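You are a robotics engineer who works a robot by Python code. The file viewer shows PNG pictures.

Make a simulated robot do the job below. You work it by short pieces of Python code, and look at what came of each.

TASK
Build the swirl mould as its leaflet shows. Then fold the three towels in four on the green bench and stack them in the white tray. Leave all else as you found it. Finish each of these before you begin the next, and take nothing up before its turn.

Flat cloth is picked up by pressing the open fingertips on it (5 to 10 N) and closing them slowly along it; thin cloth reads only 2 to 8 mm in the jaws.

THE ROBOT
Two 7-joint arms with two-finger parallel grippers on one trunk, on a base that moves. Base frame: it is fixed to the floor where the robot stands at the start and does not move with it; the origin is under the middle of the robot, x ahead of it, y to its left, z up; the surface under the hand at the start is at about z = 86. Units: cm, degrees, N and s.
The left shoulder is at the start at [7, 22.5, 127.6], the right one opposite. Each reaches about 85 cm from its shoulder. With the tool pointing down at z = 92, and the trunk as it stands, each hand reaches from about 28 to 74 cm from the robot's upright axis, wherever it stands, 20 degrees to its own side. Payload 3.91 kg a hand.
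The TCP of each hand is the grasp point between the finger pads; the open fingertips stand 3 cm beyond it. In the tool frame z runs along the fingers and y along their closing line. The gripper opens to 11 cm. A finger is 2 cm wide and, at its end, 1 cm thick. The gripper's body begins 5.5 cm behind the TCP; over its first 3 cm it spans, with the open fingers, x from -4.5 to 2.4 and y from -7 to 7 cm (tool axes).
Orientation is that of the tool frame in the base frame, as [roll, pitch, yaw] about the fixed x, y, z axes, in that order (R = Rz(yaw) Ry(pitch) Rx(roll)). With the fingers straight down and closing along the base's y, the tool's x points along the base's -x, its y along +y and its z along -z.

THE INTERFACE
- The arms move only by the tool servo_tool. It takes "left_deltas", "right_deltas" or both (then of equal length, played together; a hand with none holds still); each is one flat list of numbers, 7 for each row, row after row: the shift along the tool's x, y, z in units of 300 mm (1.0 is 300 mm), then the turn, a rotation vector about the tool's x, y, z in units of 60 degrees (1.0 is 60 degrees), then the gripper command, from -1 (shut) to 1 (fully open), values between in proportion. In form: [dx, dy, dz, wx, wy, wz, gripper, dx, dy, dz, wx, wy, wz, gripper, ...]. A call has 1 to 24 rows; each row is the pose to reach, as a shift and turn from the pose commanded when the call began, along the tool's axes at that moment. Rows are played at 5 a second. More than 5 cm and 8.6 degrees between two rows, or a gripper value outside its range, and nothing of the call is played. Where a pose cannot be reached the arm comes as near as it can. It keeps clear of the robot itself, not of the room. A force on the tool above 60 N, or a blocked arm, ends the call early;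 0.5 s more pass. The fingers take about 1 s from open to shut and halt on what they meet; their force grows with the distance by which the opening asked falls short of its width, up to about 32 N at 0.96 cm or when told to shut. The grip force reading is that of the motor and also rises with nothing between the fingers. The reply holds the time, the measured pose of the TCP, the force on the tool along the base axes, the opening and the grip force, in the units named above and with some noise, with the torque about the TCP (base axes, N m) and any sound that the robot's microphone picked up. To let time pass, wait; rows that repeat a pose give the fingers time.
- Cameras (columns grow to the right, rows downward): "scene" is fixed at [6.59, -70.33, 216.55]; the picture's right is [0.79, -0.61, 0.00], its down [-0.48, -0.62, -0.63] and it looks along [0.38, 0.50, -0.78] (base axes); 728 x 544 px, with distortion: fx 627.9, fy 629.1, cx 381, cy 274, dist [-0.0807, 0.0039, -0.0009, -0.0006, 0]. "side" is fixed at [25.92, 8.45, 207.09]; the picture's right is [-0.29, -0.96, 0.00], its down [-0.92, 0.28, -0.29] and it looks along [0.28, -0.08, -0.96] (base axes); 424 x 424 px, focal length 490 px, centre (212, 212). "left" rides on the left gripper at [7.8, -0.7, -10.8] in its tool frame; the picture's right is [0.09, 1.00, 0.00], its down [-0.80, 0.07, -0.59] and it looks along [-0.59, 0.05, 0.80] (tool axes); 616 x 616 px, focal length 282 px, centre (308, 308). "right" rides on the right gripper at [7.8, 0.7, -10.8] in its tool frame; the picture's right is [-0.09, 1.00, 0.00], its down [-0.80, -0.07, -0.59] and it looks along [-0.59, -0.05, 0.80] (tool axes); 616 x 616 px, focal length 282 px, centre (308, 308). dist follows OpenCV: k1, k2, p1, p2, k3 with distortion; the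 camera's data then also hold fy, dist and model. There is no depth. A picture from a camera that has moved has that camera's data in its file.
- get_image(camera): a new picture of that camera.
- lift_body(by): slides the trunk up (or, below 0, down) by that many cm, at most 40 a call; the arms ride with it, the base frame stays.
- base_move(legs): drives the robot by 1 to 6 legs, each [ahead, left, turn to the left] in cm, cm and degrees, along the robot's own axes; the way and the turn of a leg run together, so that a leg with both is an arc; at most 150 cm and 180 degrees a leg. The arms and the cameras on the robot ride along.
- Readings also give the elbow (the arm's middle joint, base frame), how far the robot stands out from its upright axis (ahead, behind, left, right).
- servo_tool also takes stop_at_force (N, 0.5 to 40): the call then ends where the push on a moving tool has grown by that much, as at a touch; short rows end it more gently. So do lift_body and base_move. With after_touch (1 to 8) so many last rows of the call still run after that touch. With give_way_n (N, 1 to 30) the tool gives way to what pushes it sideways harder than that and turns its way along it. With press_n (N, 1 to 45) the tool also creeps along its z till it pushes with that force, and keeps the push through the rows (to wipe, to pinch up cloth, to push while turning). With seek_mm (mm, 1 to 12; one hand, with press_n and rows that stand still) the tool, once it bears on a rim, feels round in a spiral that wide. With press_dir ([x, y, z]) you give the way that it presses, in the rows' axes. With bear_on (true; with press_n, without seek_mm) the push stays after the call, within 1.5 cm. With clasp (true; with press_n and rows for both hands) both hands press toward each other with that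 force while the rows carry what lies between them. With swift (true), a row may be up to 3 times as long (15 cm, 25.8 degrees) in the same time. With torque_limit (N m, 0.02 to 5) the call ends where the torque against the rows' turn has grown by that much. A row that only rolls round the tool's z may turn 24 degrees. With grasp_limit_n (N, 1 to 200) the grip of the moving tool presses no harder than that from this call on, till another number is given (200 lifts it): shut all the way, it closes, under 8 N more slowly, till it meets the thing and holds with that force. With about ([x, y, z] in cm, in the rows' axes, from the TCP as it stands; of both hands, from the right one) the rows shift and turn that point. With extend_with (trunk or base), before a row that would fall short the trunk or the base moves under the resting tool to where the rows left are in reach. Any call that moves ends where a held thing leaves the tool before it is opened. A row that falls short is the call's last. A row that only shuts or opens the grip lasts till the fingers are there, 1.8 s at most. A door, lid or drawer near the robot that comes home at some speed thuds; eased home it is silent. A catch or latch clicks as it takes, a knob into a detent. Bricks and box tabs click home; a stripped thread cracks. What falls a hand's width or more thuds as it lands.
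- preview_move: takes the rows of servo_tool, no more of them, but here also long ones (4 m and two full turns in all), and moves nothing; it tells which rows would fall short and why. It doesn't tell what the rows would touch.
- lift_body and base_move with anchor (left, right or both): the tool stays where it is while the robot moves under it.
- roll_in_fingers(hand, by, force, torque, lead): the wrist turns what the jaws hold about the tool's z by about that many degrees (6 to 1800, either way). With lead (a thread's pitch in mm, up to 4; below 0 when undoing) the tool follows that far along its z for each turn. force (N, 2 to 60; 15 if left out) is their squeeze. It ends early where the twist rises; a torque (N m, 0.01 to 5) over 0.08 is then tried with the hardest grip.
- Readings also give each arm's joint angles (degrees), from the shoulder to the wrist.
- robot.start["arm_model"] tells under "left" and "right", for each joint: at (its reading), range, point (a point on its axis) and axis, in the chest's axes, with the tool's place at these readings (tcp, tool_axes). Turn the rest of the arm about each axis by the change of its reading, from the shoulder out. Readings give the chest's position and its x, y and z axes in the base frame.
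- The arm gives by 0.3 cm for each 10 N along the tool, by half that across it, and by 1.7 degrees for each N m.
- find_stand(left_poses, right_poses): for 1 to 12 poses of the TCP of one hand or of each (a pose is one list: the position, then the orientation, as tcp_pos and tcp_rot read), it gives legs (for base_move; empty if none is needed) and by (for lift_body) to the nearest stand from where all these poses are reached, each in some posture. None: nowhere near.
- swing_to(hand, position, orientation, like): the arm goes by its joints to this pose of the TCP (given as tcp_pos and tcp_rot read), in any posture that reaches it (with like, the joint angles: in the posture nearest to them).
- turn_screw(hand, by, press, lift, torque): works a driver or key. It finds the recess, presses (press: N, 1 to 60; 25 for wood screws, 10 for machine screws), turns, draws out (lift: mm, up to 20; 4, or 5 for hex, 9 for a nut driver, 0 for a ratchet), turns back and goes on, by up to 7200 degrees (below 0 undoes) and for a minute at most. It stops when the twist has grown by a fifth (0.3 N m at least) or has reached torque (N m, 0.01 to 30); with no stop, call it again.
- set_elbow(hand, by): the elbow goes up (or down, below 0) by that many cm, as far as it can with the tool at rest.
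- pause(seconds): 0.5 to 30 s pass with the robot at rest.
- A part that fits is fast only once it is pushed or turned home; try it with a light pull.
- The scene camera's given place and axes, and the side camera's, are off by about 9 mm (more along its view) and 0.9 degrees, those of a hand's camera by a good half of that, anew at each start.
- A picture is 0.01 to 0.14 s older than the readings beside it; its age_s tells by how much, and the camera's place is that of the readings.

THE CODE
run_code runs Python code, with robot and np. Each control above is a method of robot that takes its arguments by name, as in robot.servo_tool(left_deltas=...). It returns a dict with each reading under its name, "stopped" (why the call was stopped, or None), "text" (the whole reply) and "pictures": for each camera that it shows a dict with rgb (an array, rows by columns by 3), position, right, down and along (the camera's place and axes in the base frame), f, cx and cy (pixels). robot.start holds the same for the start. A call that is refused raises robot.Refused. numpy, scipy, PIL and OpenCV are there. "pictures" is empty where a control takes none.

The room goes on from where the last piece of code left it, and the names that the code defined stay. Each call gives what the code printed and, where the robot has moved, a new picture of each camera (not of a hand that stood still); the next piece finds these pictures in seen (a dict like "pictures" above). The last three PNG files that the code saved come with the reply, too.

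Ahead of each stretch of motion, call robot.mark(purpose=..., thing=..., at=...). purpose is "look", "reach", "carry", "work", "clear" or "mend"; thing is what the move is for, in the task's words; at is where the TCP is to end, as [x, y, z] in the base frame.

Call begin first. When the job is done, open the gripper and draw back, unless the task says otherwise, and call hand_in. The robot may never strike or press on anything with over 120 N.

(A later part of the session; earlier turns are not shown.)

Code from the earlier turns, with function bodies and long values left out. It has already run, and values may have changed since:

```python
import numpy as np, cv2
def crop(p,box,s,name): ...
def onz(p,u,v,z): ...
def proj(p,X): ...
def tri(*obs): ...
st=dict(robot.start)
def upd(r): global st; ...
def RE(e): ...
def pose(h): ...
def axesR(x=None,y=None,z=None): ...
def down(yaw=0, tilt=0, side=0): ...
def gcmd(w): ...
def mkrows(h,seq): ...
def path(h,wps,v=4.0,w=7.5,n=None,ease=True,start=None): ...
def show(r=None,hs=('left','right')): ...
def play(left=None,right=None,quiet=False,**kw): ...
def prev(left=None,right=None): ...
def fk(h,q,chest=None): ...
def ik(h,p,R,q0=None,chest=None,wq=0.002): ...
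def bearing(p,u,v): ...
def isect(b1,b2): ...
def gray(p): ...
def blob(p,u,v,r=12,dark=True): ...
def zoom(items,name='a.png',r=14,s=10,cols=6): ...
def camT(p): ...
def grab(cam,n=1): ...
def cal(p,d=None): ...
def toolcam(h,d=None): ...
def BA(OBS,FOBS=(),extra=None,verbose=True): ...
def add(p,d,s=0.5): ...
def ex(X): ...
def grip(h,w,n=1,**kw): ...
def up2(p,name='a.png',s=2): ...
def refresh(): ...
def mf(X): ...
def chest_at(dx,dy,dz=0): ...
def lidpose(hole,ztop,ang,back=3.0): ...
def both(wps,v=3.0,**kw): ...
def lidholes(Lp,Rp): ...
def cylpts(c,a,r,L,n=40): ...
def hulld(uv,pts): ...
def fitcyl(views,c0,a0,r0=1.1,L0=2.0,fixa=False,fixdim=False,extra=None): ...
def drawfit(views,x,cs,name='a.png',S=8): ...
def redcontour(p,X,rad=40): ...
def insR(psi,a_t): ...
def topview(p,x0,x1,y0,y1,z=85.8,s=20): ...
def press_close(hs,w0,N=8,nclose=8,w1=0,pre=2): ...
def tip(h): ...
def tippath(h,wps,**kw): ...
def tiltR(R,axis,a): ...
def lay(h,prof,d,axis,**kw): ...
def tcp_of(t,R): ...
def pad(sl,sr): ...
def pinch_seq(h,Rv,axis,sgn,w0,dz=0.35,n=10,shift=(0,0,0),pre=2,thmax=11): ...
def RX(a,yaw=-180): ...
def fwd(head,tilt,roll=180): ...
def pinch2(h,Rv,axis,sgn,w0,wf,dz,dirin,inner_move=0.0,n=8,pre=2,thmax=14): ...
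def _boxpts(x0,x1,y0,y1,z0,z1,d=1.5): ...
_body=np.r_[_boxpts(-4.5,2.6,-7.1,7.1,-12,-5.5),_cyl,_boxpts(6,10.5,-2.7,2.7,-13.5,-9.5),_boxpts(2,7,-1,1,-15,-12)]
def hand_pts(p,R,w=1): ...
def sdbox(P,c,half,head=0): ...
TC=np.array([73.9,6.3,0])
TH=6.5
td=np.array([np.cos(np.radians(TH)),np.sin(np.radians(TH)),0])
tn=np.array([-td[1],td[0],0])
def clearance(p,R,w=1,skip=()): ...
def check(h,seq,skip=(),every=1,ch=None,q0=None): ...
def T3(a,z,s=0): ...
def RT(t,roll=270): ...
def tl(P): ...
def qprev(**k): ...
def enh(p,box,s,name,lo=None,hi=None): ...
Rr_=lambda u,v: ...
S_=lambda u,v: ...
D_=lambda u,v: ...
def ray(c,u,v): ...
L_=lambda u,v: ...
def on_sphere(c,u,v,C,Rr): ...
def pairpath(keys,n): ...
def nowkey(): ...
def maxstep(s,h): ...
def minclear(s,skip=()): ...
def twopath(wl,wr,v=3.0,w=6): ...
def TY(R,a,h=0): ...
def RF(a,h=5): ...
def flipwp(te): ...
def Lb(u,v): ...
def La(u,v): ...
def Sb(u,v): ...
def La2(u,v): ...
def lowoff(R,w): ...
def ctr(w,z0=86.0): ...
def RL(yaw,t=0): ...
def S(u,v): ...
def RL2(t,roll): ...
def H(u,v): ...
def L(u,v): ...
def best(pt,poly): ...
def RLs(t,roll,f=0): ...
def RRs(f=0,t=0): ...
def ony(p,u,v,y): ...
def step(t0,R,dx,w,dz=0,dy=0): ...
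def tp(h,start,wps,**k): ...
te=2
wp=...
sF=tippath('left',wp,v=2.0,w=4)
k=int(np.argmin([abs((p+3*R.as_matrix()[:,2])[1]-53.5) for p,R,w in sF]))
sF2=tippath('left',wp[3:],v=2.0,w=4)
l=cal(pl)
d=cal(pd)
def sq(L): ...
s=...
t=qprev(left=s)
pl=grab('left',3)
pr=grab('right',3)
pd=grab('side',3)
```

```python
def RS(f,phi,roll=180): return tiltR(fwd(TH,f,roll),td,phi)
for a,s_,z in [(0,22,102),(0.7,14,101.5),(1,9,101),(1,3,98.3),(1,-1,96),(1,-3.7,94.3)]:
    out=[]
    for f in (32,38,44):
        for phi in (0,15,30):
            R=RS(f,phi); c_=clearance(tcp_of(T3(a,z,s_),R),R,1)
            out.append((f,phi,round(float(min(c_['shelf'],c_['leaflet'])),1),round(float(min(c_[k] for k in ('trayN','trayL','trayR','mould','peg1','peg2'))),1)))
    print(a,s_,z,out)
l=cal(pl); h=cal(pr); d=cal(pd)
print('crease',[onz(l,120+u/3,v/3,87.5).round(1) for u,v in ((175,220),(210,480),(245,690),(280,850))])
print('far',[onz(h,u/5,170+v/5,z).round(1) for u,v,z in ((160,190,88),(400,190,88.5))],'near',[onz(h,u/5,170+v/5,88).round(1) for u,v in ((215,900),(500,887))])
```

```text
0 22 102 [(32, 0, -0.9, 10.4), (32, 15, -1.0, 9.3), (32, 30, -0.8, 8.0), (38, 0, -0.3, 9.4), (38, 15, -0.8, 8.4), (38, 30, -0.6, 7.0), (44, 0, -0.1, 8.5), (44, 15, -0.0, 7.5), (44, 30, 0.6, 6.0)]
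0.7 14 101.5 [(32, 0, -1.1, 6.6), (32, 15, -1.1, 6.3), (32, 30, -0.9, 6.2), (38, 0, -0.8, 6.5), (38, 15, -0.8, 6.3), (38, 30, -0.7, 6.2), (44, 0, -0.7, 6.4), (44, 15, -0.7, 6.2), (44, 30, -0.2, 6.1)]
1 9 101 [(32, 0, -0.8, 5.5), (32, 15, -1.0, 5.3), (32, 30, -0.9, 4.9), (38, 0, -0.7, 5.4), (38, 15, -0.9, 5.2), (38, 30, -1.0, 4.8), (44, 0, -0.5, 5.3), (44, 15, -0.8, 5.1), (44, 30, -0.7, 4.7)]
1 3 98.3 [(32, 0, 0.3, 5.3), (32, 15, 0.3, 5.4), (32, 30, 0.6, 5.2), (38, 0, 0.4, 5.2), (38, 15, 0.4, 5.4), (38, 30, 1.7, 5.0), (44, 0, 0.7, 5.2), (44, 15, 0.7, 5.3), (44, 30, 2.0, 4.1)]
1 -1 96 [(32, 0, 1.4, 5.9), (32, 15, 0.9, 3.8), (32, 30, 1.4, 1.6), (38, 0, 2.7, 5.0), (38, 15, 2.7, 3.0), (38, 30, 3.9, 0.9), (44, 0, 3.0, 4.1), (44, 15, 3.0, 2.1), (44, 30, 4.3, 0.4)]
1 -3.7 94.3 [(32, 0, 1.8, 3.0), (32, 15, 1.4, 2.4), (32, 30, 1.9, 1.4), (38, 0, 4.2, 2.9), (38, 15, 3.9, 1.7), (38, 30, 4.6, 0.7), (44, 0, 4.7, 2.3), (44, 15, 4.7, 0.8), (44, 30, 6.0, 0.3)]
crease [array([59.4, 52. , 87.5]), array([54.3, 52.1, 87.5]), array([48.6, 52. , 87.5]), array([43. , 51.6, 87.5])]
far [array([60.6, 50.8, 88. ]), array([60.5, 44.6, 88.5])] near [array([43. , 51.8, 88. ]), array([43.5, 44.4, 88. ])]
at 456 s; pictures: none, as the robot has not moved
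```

```python
for a,s_,z in [(0,22,104),(0.7,14,103),(1,9,102),(1,3,99),(1,-1,96.3),(1,-3.7,94.5)]:
    out=[]
    for f in (28,32,36,40,44):
        for phi in (-12,0):
            R=RS(f,phi,0); c_=clearance(tcp_of(T3(a,z,s_),R),R,1); ks=('trayN','trayL','trayR','mould','peg1','peg2'); k_=min(ks,key=c_.get)
            out.append((f,phi,round(float(min(c_['shelf'],c_['leaflet'])),1),k_[:5],round(float(c_[k_]),1)))
    print(a,s_,z,out)
B_=_body; print(B_.min(0),B_.max(0))
cam=B_[B_[:,0]>5.5]; print(cam.min(0),cam.max(0))
for z0 in range(-36,-4,3):
    m=(B_[:,2]>=z0)&(B_[:,2]<z0+3)
    if m.any(): print(z0,B_[m,0].min().round(1),B_[m,0].max().round(1),B_[m,1].min().round(1),B_[m,1].max().round(1))
```

```text
0 22 104 [(28, -12, 0.5, 'peg1', 10.9), (28, 0, 0.4, 'peg1', 11.1), (32, -12, 1.1, 'peg1', 9.7), (32, 0, 1.4, 'peg1', 10.0), (36, -12, 1.9, 'peg1', 8.6), (36, 0, 2.3, 'peg1', 8.8), (40, -12, 2.7, 'peg1', 7.5), (40, 0, 3.1, 'peg1', 7.7), (44, -12, 3.3, 'peg1', 6.5), (44, 0, 3.9, 'peg1', 6.7)]
0.7 14 103 [(28, -12, -0.3, 'trayL', 8.3), (28, 0, -0.2, 'trayL', 8.0), (32, -12, 0.3, 'trayL', 8.3), (32, 0, 0.3, 'trayL', 8.0), (36, -12, 0.9, 'mould', 8.1), (36, 0, 1.3, 'trayL', 7.9), (40, -12, 1.9, 'mould', 7.0), (40, 0, 2.4, 'mould', 7.6), (44, -12, 2.8, 'mould', 5.9), (44, 0, 3.3, 'mould', 6.5)]
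1 9 102 [(28, -12, -0.6, 'trayL', 6.3), (28, 0, -0.6, 'trayL', 6.5), (32, -12, -0.1, 'trayL', 6.2), (32, 0, 0.0, 'trayL', 6.5), (36, -12, 0.8, 'trayL', 6.1), (36, 0, 1.3, 'trayL', 6.4), (40, -12, 1.8, 'mould', 6.0), (40, 0, 2.2, 'trayL', 6.4), (44, -12, 2.7, 'mould', 4.9), (44, 0, 3.2, 'mould', 5.5)]
1 3 99 [(28, -12, -0.2, 'trayL', 5.6), (28, 0, -0.4, 'trayL', 5.7), (32, -12, 0.8, 'mould', 5.3), (32, 0, 0.2, 'trayL', 5.7), (36, -12, 2.2, 'mould', 4.1), (36, 0, 1.5, 'mould', 4.8), (40, -12, 3.2, 'mould', 3.0), (40, 0, 2.8, 'mould', 3.7), (44, -12, 4.4, 'mould', 1.9), (44, 0, 3.9, 'mould', 2.5)]
1 -1 96.3 [(28, -12, 0.7, 'mould', 3.9), (28, 0, 0.1, 'mould', 4.6), (32, -12, 1.8, 'mould', 2.8), (32, 0, 1.1, 'mould', 3.4), (36, -12, 3.2, 'mould', 1.7), (36, 0, 2.5, 'mould', 2.3), (40, -12, 4.6, 'mould', 0.8), (40, 0, 4.0, 'mould', 1.2), (44, -12, 5.9, 'mould', 0.6), (44, 0, 5.3, 'mould', 0.6)]
1 -3.7 94.5 [(28, -12, 0.9, 'mould', 2.5), (28, 0, 0.6, 'mould', 3.1), (32, -12, 2.4, 'mould', 1.6), (32, 0, 1.6, 'mould', 2.1), (36, -12, 4.0, 'mould', 1.2), (36, 0, 3.2, 'mould', 1.3), (40, -12, 5.4, 'mould', 0.0), (40, 0, 4.9, 'mould', 0.7), (44, -12, 6.9, 'mould', -0.6), (44, 0, 6.3, 'mould', -0.5)]
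[ -6.   -7.1 -32. ] [10.5  7.1 -5.5]
[  5.54  -2.7  -32.  ] [10.5  2.7 -9.5]
-33 -6.0 6.0 -6.0 6.0
-30 -6.0 6.0 -6.0 6.0
-27 -6.0 6.0 -6.0 6.0
-24 -6.0 6.0 -6.0 6.0
-21 -6.0 6.0 -6.0 6.0
-18 -6.0 6.0 -6.0 6.0
-15 -6.0 10.5 -6.0 6.0
-12 -4.5 10.5 -7.1 7.1
-9 -4.5 2.6 -7.1 7.1
-6 -4.5 2.6 -7.1 7.1
at 456 s; pictures: none, as the robot has not moved
```

```python
if '_mk0' not in globals(): _mk0=mkrows
def mkrows(h,s):
    rows=np.array(_mk0(h,s)).reshape(-1,7)
    for i in range(1,len(rows)):
        v=rows[i,3:6]*60; n_=np.linalg.norm(v)
        if n_>90 and v@(rows[i-1,3:6])<0: rows[i,3:6]=(v-v/n_*360)/60
    return [float(x) for x in rows.ravel()]
h3=0.8; e3=np.array([np.cos(np.radians(h3)),np.sin(np.radians(h3)),0]); n3=np.array([-e3[1],e3[0],0])
Rv=fwd(h3,26,0); Rp=tiltR(Rv,e3,-9)
wr=[((53.5,27,108),fwd(0,27,125),4.6),((52.5,39,106.8),fwd(0,26,62),4.6),((50.4,51.4,105),Rp,4.6)]
sr=tippath('right',wr,v=3,w=8.2,n=24)
wl=[((49.5,58,106),RF(-8,0),4),((46,78,119),RF(-8,0),4)]
sl=tippath('left',wl,v=3.5,w=7)
sl,sr=pad(sl,sr)
t=qprev(left=sl,right=sr); print(len(sr),maxstep(sr,'right'),t,minclear(sl),minclear(sr)); q=check('right',sr,every=6)
qq,err,_=ik('right',tcp_of((52.3,50.95,87.45),Rp),Rp,q,chest_at(0,0,-13.3)); print(qq,err)
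for a,s_,z,f,phi in [(0,22,103,42,0),(1.5,9,102,42,-4),(1.8,-3.7,94.8,34,-8)]:
    R=RS(f,phi,0); qq,err,pts=ik('right',tcp_of(T3(a,z,s_),R),R,qq,chest_at(0,0,-13.3)); print(qq,err,pts[3])
```

```text
24 [1.9 8. ] every row is in reach {} {}
0 [ 54.   17.6 108.4] [('peg1', np.float64(8.6)), ('mould', np.float64(9.8))] q [ 61.  69. -74. 110. -58. -28. -62.] err 0.0 el [ 19.  -2. 138.]
6 [ 53.6  25.6 108.1] [('peg1', np.float64(6.7)), ('mould', np.float64(8.5))] q [ 59.  56. -70. 110. -68. -38.  -3.] err 0.0 el [ 24.   1. 135.]
12 [ 52.9  34.5 107.3] [('peg1', np.float64(9.0)), ('mould', np.float64(10.1))] q [ 56.  40. -67. 106. -80. -47.  57.] err 0.0 el [ 29.   8. 131.]
18 [ 51.8  44.2 106.1] [('peg1', np.float64(15.7)), ('shelf', np.float64(16.2))] q [ 71.  20. -88.  97. -83. -46. 127.] err 0.0 el [ 35.  17. 134.]
23 [ 50.4  51.4 105. ] [('bench', np.float64(18.1)), ('shelf', np.float64(20.5))] q [  79.    0. -100.   83.  -83.  -36.  171.] err 0.3 el [ 38.  27. 138.]
[  76.2   -0.4 -104.6   76.3  -74.9  -37.4  164.6] 0.0
[  93.3   42.5 -104.9   85.9  -42.5  -20.8  120.9] 0.0 [ 31.5   6.5 131.5]
[  93.5   49.  -108.8   74.7  -36.2  -10.7  106.2] 0.0 [ 29.1   4.  131.3]
[  86.1   39.3 -115.6   41.7  -33.7    8.7   95.7] 0.0 [ 32.3   7.7 128.1]
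at 456 s; pictures: scene, side
```

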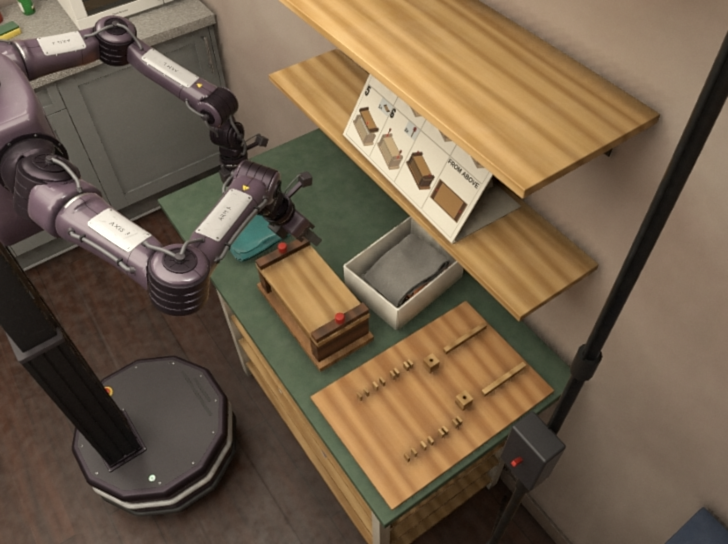

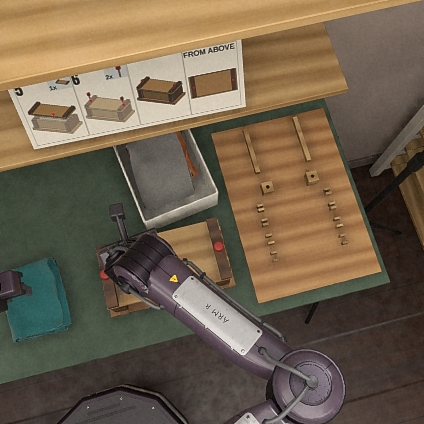

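```python
assert 'every row' in t
robot.mark(purpose='reach',thing='teal towel',at=list(np.round(tcp_of((52.3,50.95,87.45),Rp),1)))
r=play(left=sl,right=sr)
assert not r['stopped'] and np.linalg.norm(tip('right')-[50.4,51.4,105])<1
r=upd(robot.lift_body(by=-13.3)); print(r['stopped'],st['chest position'],tip('left'),tip('right'),st['right_joint angles'])
pr=grab('right',4); up2(pr,'a.png')
```

```text
left p [45.86, 78.27, 121.87] rot [172.1, -0.2, -0.1] F [1.1, 0.6, 2.2] T [-0.11, 0.12, -0.08] w 3.94 gf 0.0 J [120.4, 65.9, -118.8, 110.0, -79.6, 16.5, -47.0] el [20.9, 97.2, 150.2]
right p [49.02, 51.87, 107.63] rot [-169.9, 25.7, -174.6] F [-1.9, -1.1, 0.8] T [0.23, -0.12, 0.18] w 4.45 gf 0.1 J [79.4, 0.2, -100.9, 84.6, -84.3, -36.7, 173.5] el [37.5, 27.3, 138.1]
  | left joints allow a turn about the tool's z of: [130.0, -220.0]
  | right joints allow a turn about the tool's z of: [0.0, -240.0]
None [1.71, 48.39, 130.69] [ 45.82  77.86 105.71] [50.33 51.46 91.75] [79.5, 0.2, -100.8, 84.5, -84.3, -36.6, 173.5]
at 464 s; pictures: scene, right, left, side, a.png
```

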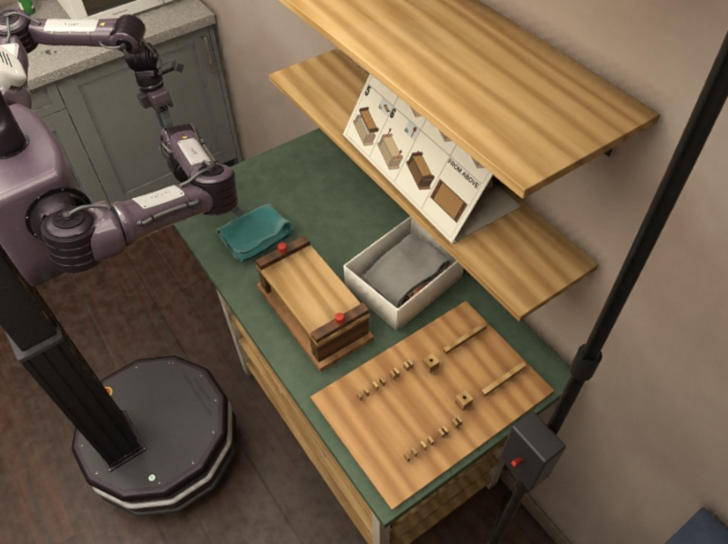

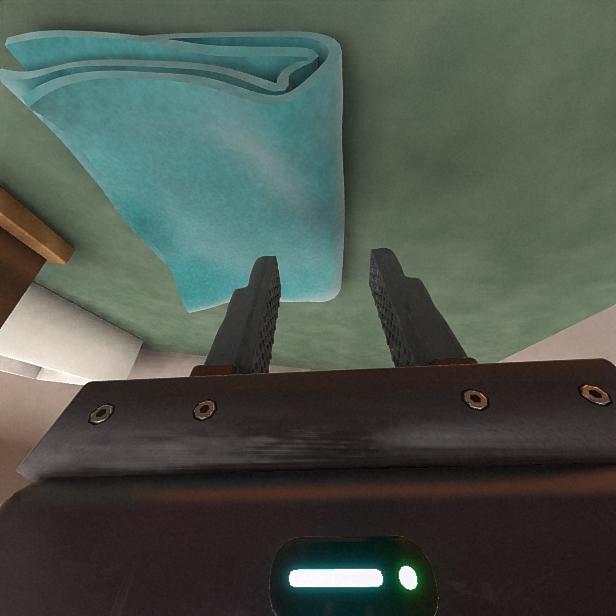

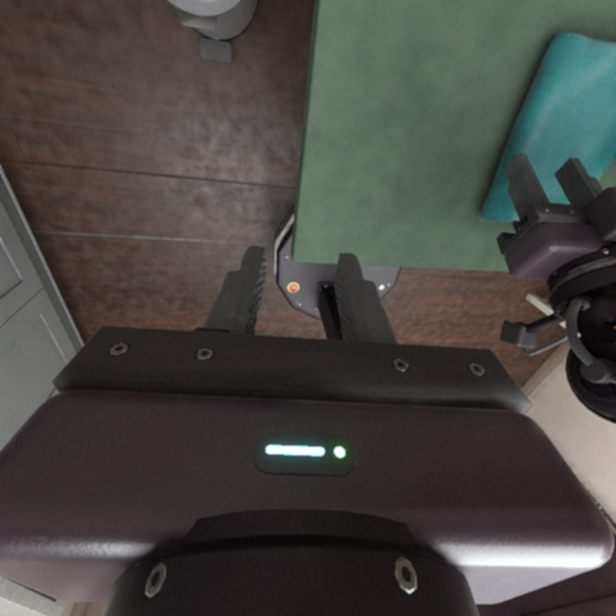

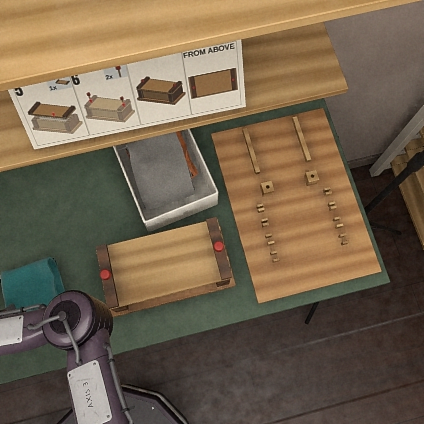

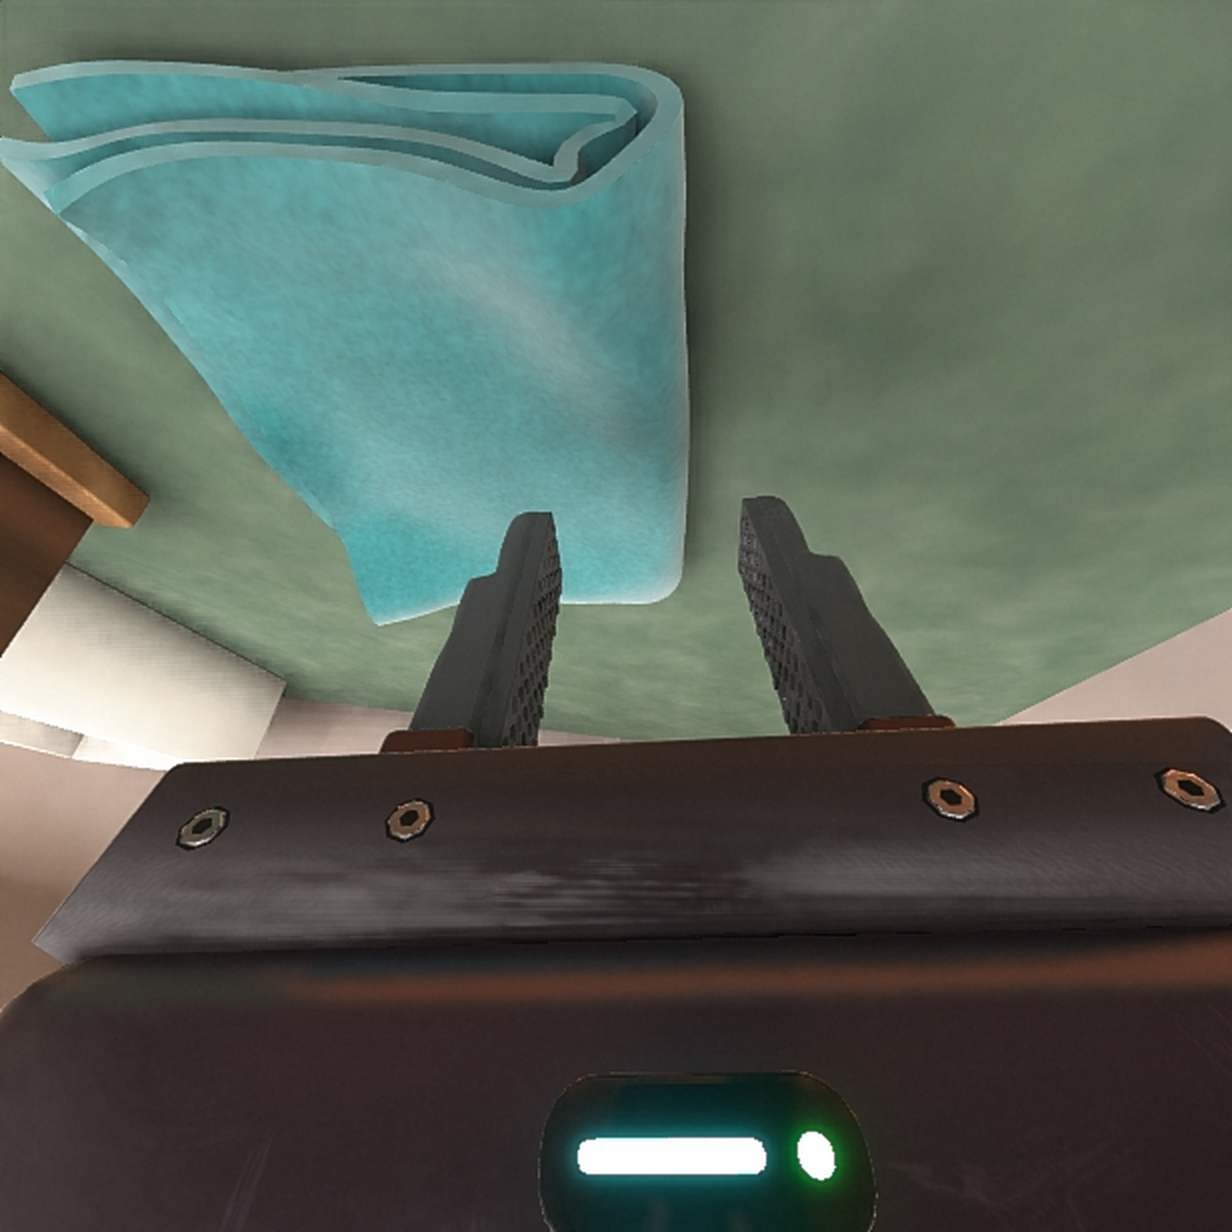

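```python
h=cal(pr); print([onz(h,u/2,v/2,87.5).round(1) for u,v in ((684,110),(687,300),(688,430),(683,570))])
P0=np.array([52.3,50.9,87.45])
s=tippath('right',[(P0,Rp,4.6)],v=1.5)
Rend=tiltR(Rv,e3,-14); test=s+[(tcp_of(P0-[0,1.5,0],Rend),Rend,1)]
t=qprev(right=test); print(t); assert 'every row' in t
r=play(right=s); print(tip('right'))
pr0=grab('right',2)
pdv=[float(x) for x in pose('right')[1].inv().apply([0,0,-1])]
r=play(right=pinch2('right',Rv,e3,-1,4.6,1.4,0.87,-n3),press_n=7,press_dir=pdv)
print(tip('right'))
pr=grab('right',3); pl=grab('left',3)
enh(pr0,(100,0,460,350),3,'a.png'); enh(pr,(100,0,460,350),3,'b.png'); enh(pl,(456,10,616,260),4,'c.png')
```

```text
[array([43.3, 51.7, 87.5]), array([46.8, 51.9, 87.5]), array([50.7, 52.1, 87.5]), array([58.3, 52.3, 87.5])]
every row is in reach
right p [50.96, 51.33, 90.05] rot [-169.8, 25.7, -174.7] F [-2.6, 0.0, 2.7] T [0.03, -0.11, 0.17] w 4.45 gf 0.1 J [77.3, -0.2, -105.9, 77.9, -74.7, -36.7, 166.2] el [37.2, 27.5, 123.6]
  | right joints allow a turn about the tool's z of: [190.0, -180.0]
[52.28 50.92 87.39]
right p [50.99, 50.3, 90.24] rot [-165.2, 25.0, -172.6] F [-1.4, 3.5, 10.7] T [0.25, -0.07, -0.02] w 0.85 gf 31.4 J [77.4, -1.7, -106.2, 75.8, -78.7, -36.6, 166.4] el [37.2, 28.2, 123.6]
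  | left_mean force: [1.09, 0.51, 2.96]
  | right_mean force: [-2.2, 4.06, 10.78]
  | right joints allow a turn about the tool's z of: [10.0, -190.0]
[52.3  49.7  87.61]
at 469 s; pictures: scene, right, side, a.png, b.png, c.png
```

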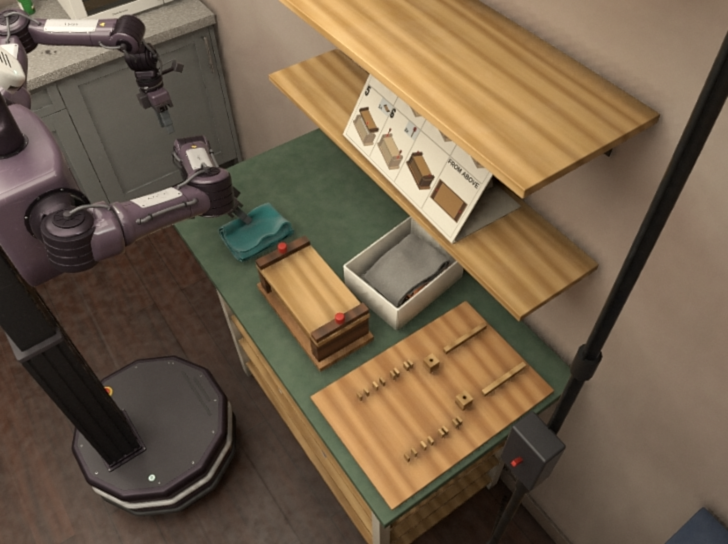

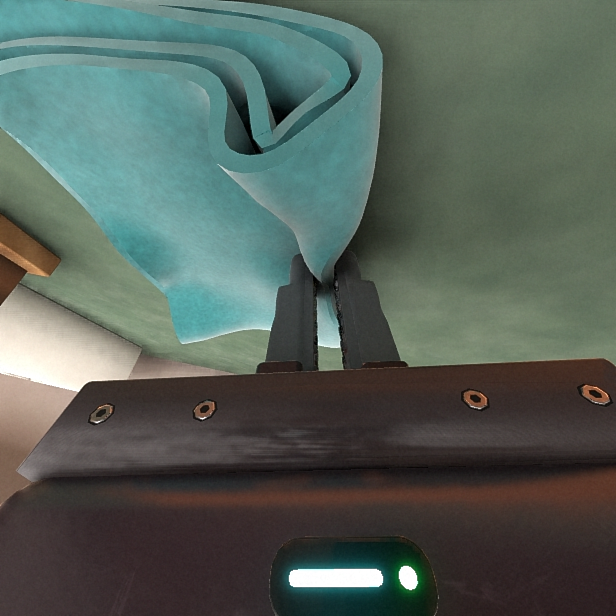

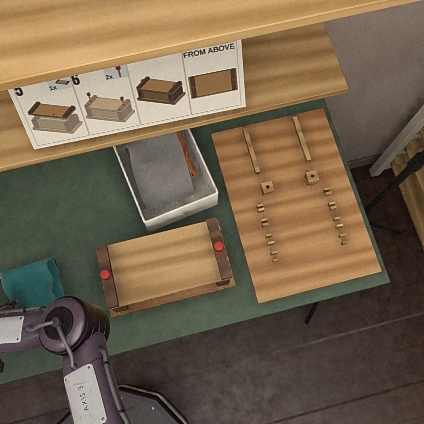

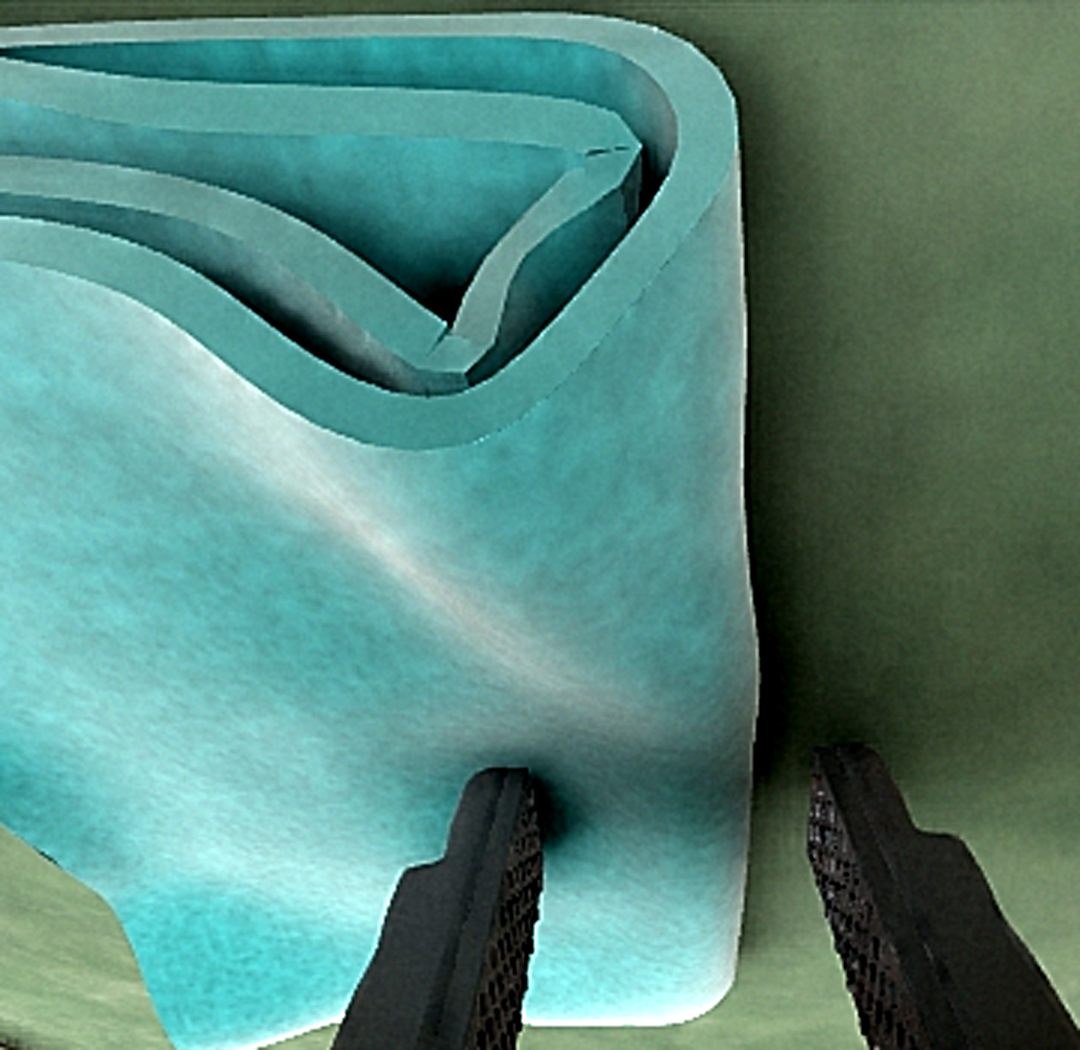

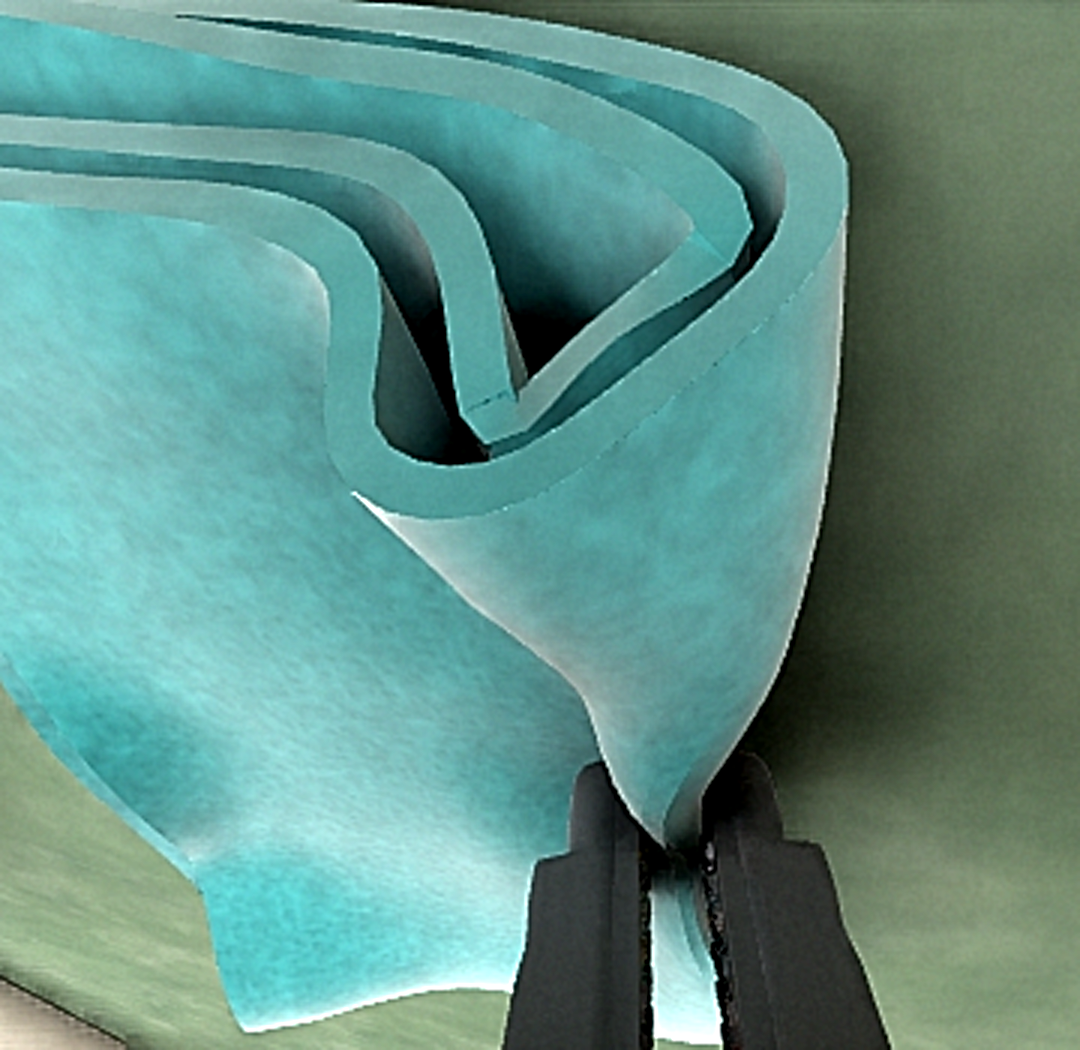

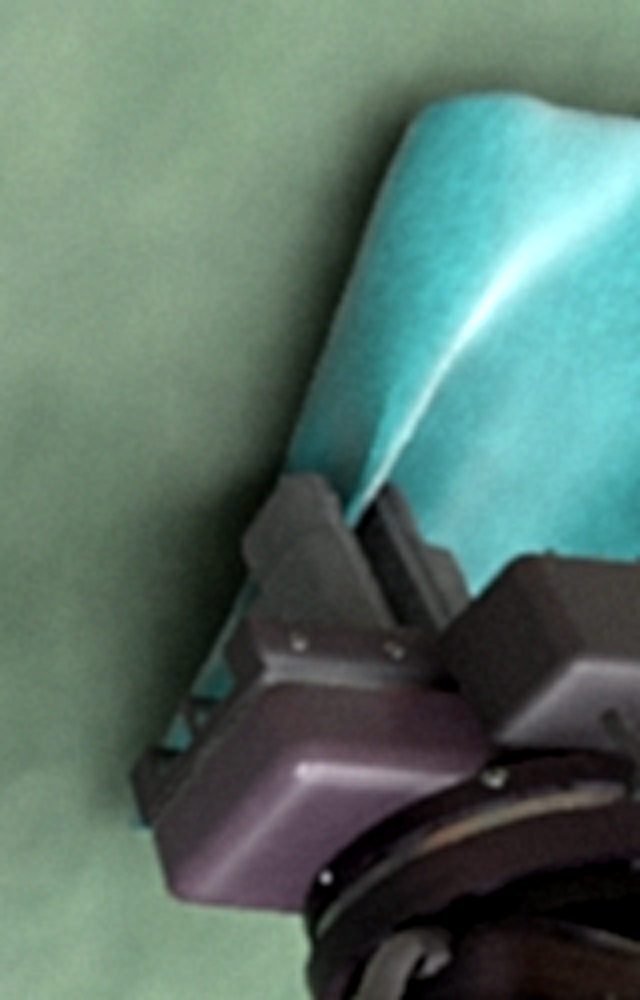

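```python
wp=[((52.3,48.3,91),tiltR(Rv,e3,-11),0),((52.6,44,96.5),tiltR(fwd(1,27,0),e3,-6),0),((54.5,41,101.3),fwd(2,29,0),0),((61,37.5,103.5),fwd(4,35,0),0),((68.3,32.5,103.5),fwd(6,41,0),0),(T3(0.6,103,20.5),RS(43,0,0),0),(T3(1.3,102.6,15),RS(43.5,0,0),0)]
s1=tippath('right',wp,v=3.0,w=6)
t=qprev(right=s1); mc=minclear(s1,skip=('bench',)); print(len(s1),maxstep(s1,'right'),t,mc)
assert 'every row' in t and min(mc.values(),default=5)>2.3
robot.mark(purpose='carry',thing='teal towel',at=list(np.round(tcp_of(T3(1.8,94.8,-3.5),RS(34,-8,0)),1)))
play(right=s1); print(tl(tip('right')))
ps=grab('scene',3); pd=grab('side',3); pr=grab('right',3)
enh(ps,(300,160,470,330),6,'a.png'); enh(pd,(60,120,230,250),6,'b.png'); up2(pr,'c.png')
```

```text
17 [3.  3.1] every row is in reach {'shelf': 3.1}
right p [71.33, 20.75, 104.56] rot [-179.4, 43.7, -173.2] F [-1.9, -1.0, -0.5] T [0.2, -0.09, -0.07] w 0.8 gf 29.6 J [93.6, 48.9, -107.9, 82.4, -35.6, -15.3, 112.7] el [29.1, 4.1, 131.4]
  | right joints allow a turn about the tool's z of: [210.0, -300.0]
[  1.2  14.6 102.4]
at 474 s; pictures: scene, right, side, a.png, b.png, c.png
```

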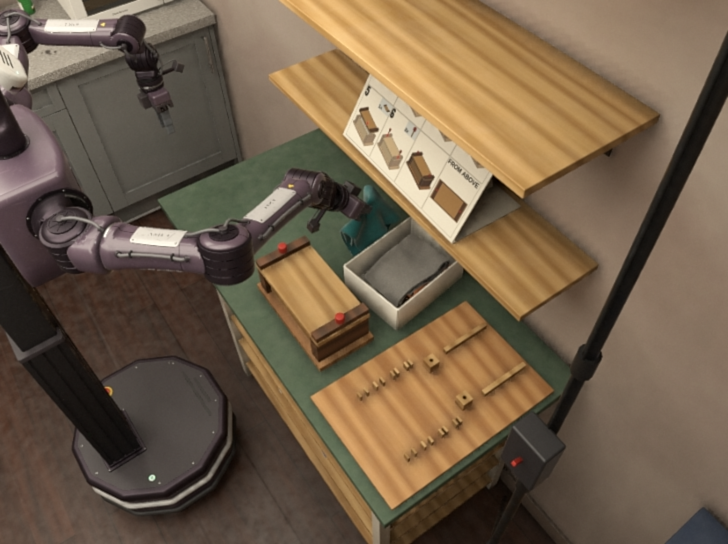

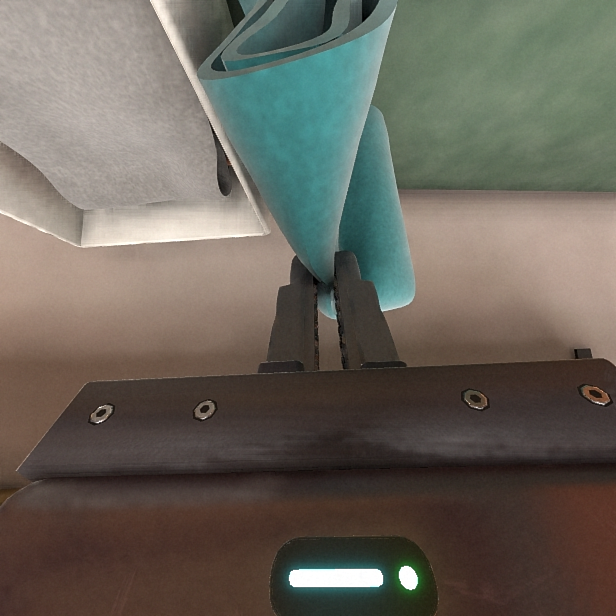

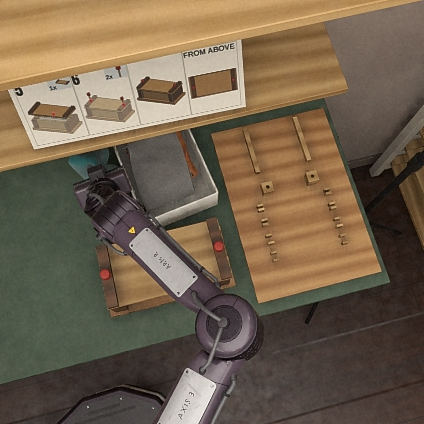

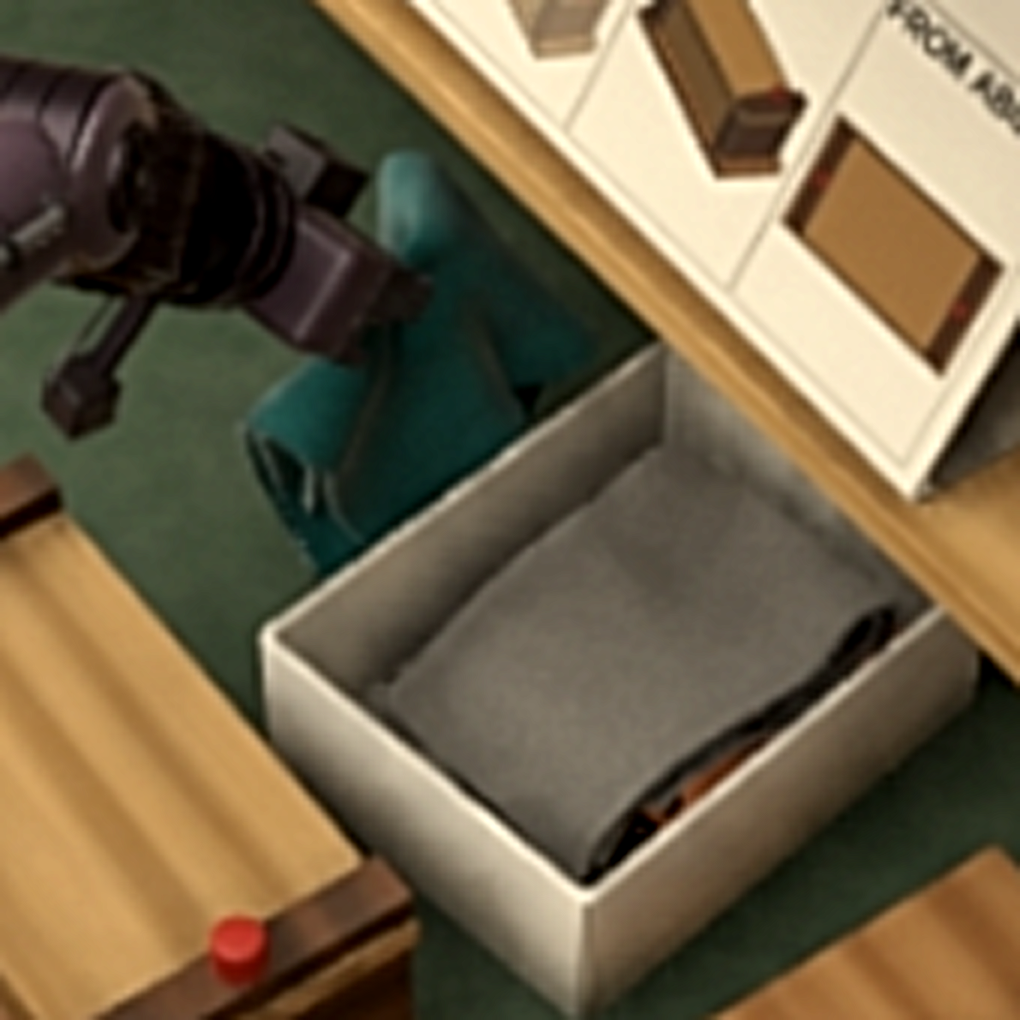

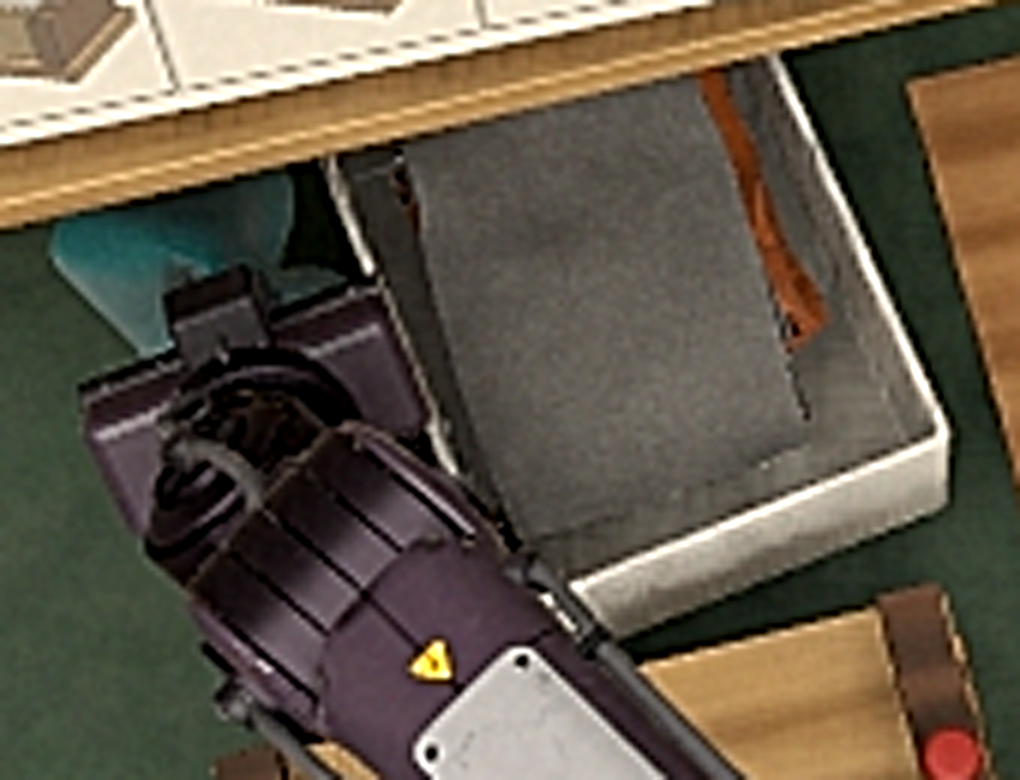

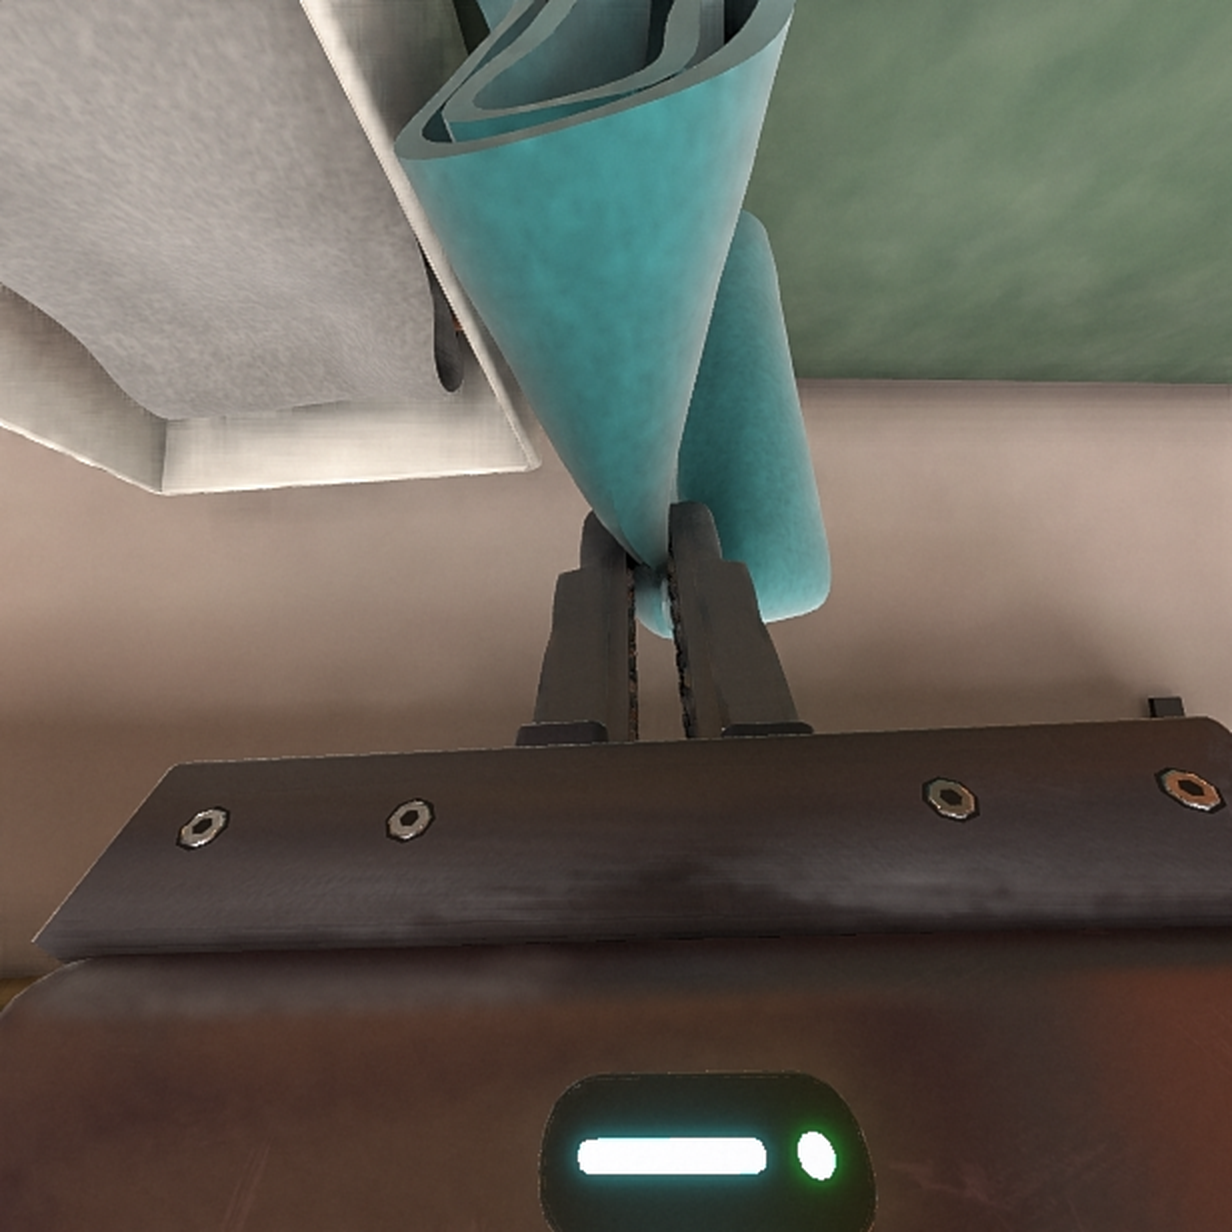

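```python
c=cal(ps); d=cal(pd); h=cal(pr)
def S(u,v): return (c,300+u/6,160+v/6)
def Dd(u,v): return (d,60+u/6,120+v/6)
def ons(p,u,v,s0):
    o,dd=ray(p,u,v); return tl(o+dd*((s0-(o-TC)@tn)/(dd@tn)))
for nm,o in dict(fartop=(S(400,157),(h,825/2,603/2),Dd(55,250)),farbot=(S(595,345),(h,752/2,212/2)),neartop=(S(330,475),(h,398/2,152/2))).items():
    X,e=tri(*o); print(nm,tl(X),e)
for nm,uv in dict(farbot=(595,345),mid=(535,420),nearbot=(320,570),nearL=(248,430)).items(): print(nm,[ons(*S(*uv),s0) for s0 in (11,13,15,17,19)])
print([tl(onz(*Dd(290,185),z)) for z in (92,95,98,101)],[tl(onz(*Dd(360,280),z)) for z in (89,92,95)])
```

```text
fartop [  5.6  20.1 103.3] [0.25, 0.15, 0.18]
farbot [22.4 23.7 74.1] [1.64, 1.64]
neartop [-6.3 11.4 98.9] [0.1, 0.1]
farbot [array([ 9.1, 11. , 95.7]), array([11.2, 13. , 92.7]), array([13.3, 15. , 89.6]), array([15.4, 17. , 86.6]), array([17.6, 19. , 83.5])]
mid [array([ 5.4, 11. , 93.6]), array([ 7.4, 13. , 90.5]), array([ 9.4, 15. , 87.4]), array([11.5, 17. , 84.3]), array([13.5, 19. , 81.2])]
nearbot [array([-7.6, 11. , 94. ]), array([-5.9, 13. , 90.9]), array([-4.2, 15. , 87.8]), array([-2.5, 17. , 84.7]), array([-0.8, 19. , 81.7])]
nearL [array([-11. ,  11. , 105.4]), array([ -9.4,  13. , 102.6]), array([-7.8, 15. , 99.8]), array([-6.1, 17. , 97. ]), array([-4.5, 19. , 94.2])]
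[array([10.1, 11.3, 92. ]), array([ 8.6, 11.2, 95. ]), array([ 7.1, 11.1, 98. ]), array([  5.6,  11.1, 101. ])] [array([ 6.2, 10.1, 89. ]), array([ 4.8, 10.1, 92. ]), array([ 3.5, 10. , 95. ])]
at 474 s; pictures: none, as the robot has not moved
```

```python
wp=[(T3(0.7,102.6,10),RS(42.5,0,0),0),(T3(0.6,101.3,5.5),RS(40.5,-2,0),0),(T3(0.8,99,1.5),RS(38,-4,0),0),(T3(0.9,97.8,-0.5),RS(36.5,-6,0),0)]
s2=tippath('right',wp,v=1.8,w=4)
t=qprev(right=s2); mc=minclear(s2); print(len(s2),maxstep(s2,'right'),t,mc)
assert 'every row' in t and min(mc.values(),default=5)>2.0
play(right=s2); print(tl(tip('right')))
ps=grab('scene',3); pd=grab('side',3); pr=grab('right',3)
enh(ps,(320,190,470,330),7,'a.png'); enh(pd,(90,120,230,250),7,'b.png'); up2(pr,'c.png')
```

```text
11 [1.7 1.4] every row is in reach {'shelf': 2.2, 'leaflet': 4.1, 'mould': 3.2}
right p [73.09, 6.01, 100.08] rot [-172.8, 36.0, -169.5] F [-1.1, -0.2, 0.3] T [0.15, 0.25, 0.1] w 0.8 gf 29.6 J [90.2, 47.7, -111.5, 58.4, -36.0, 0.9, 97.8] el [29.5, 4.5, 130.0]
  | right joints allow a turn about the tool's z of: [350.0, -290.0]
[ 0.9 -0.4 97.7]
at 476 s; pictures: scene, right, side, a.png, b.png, c.png
```

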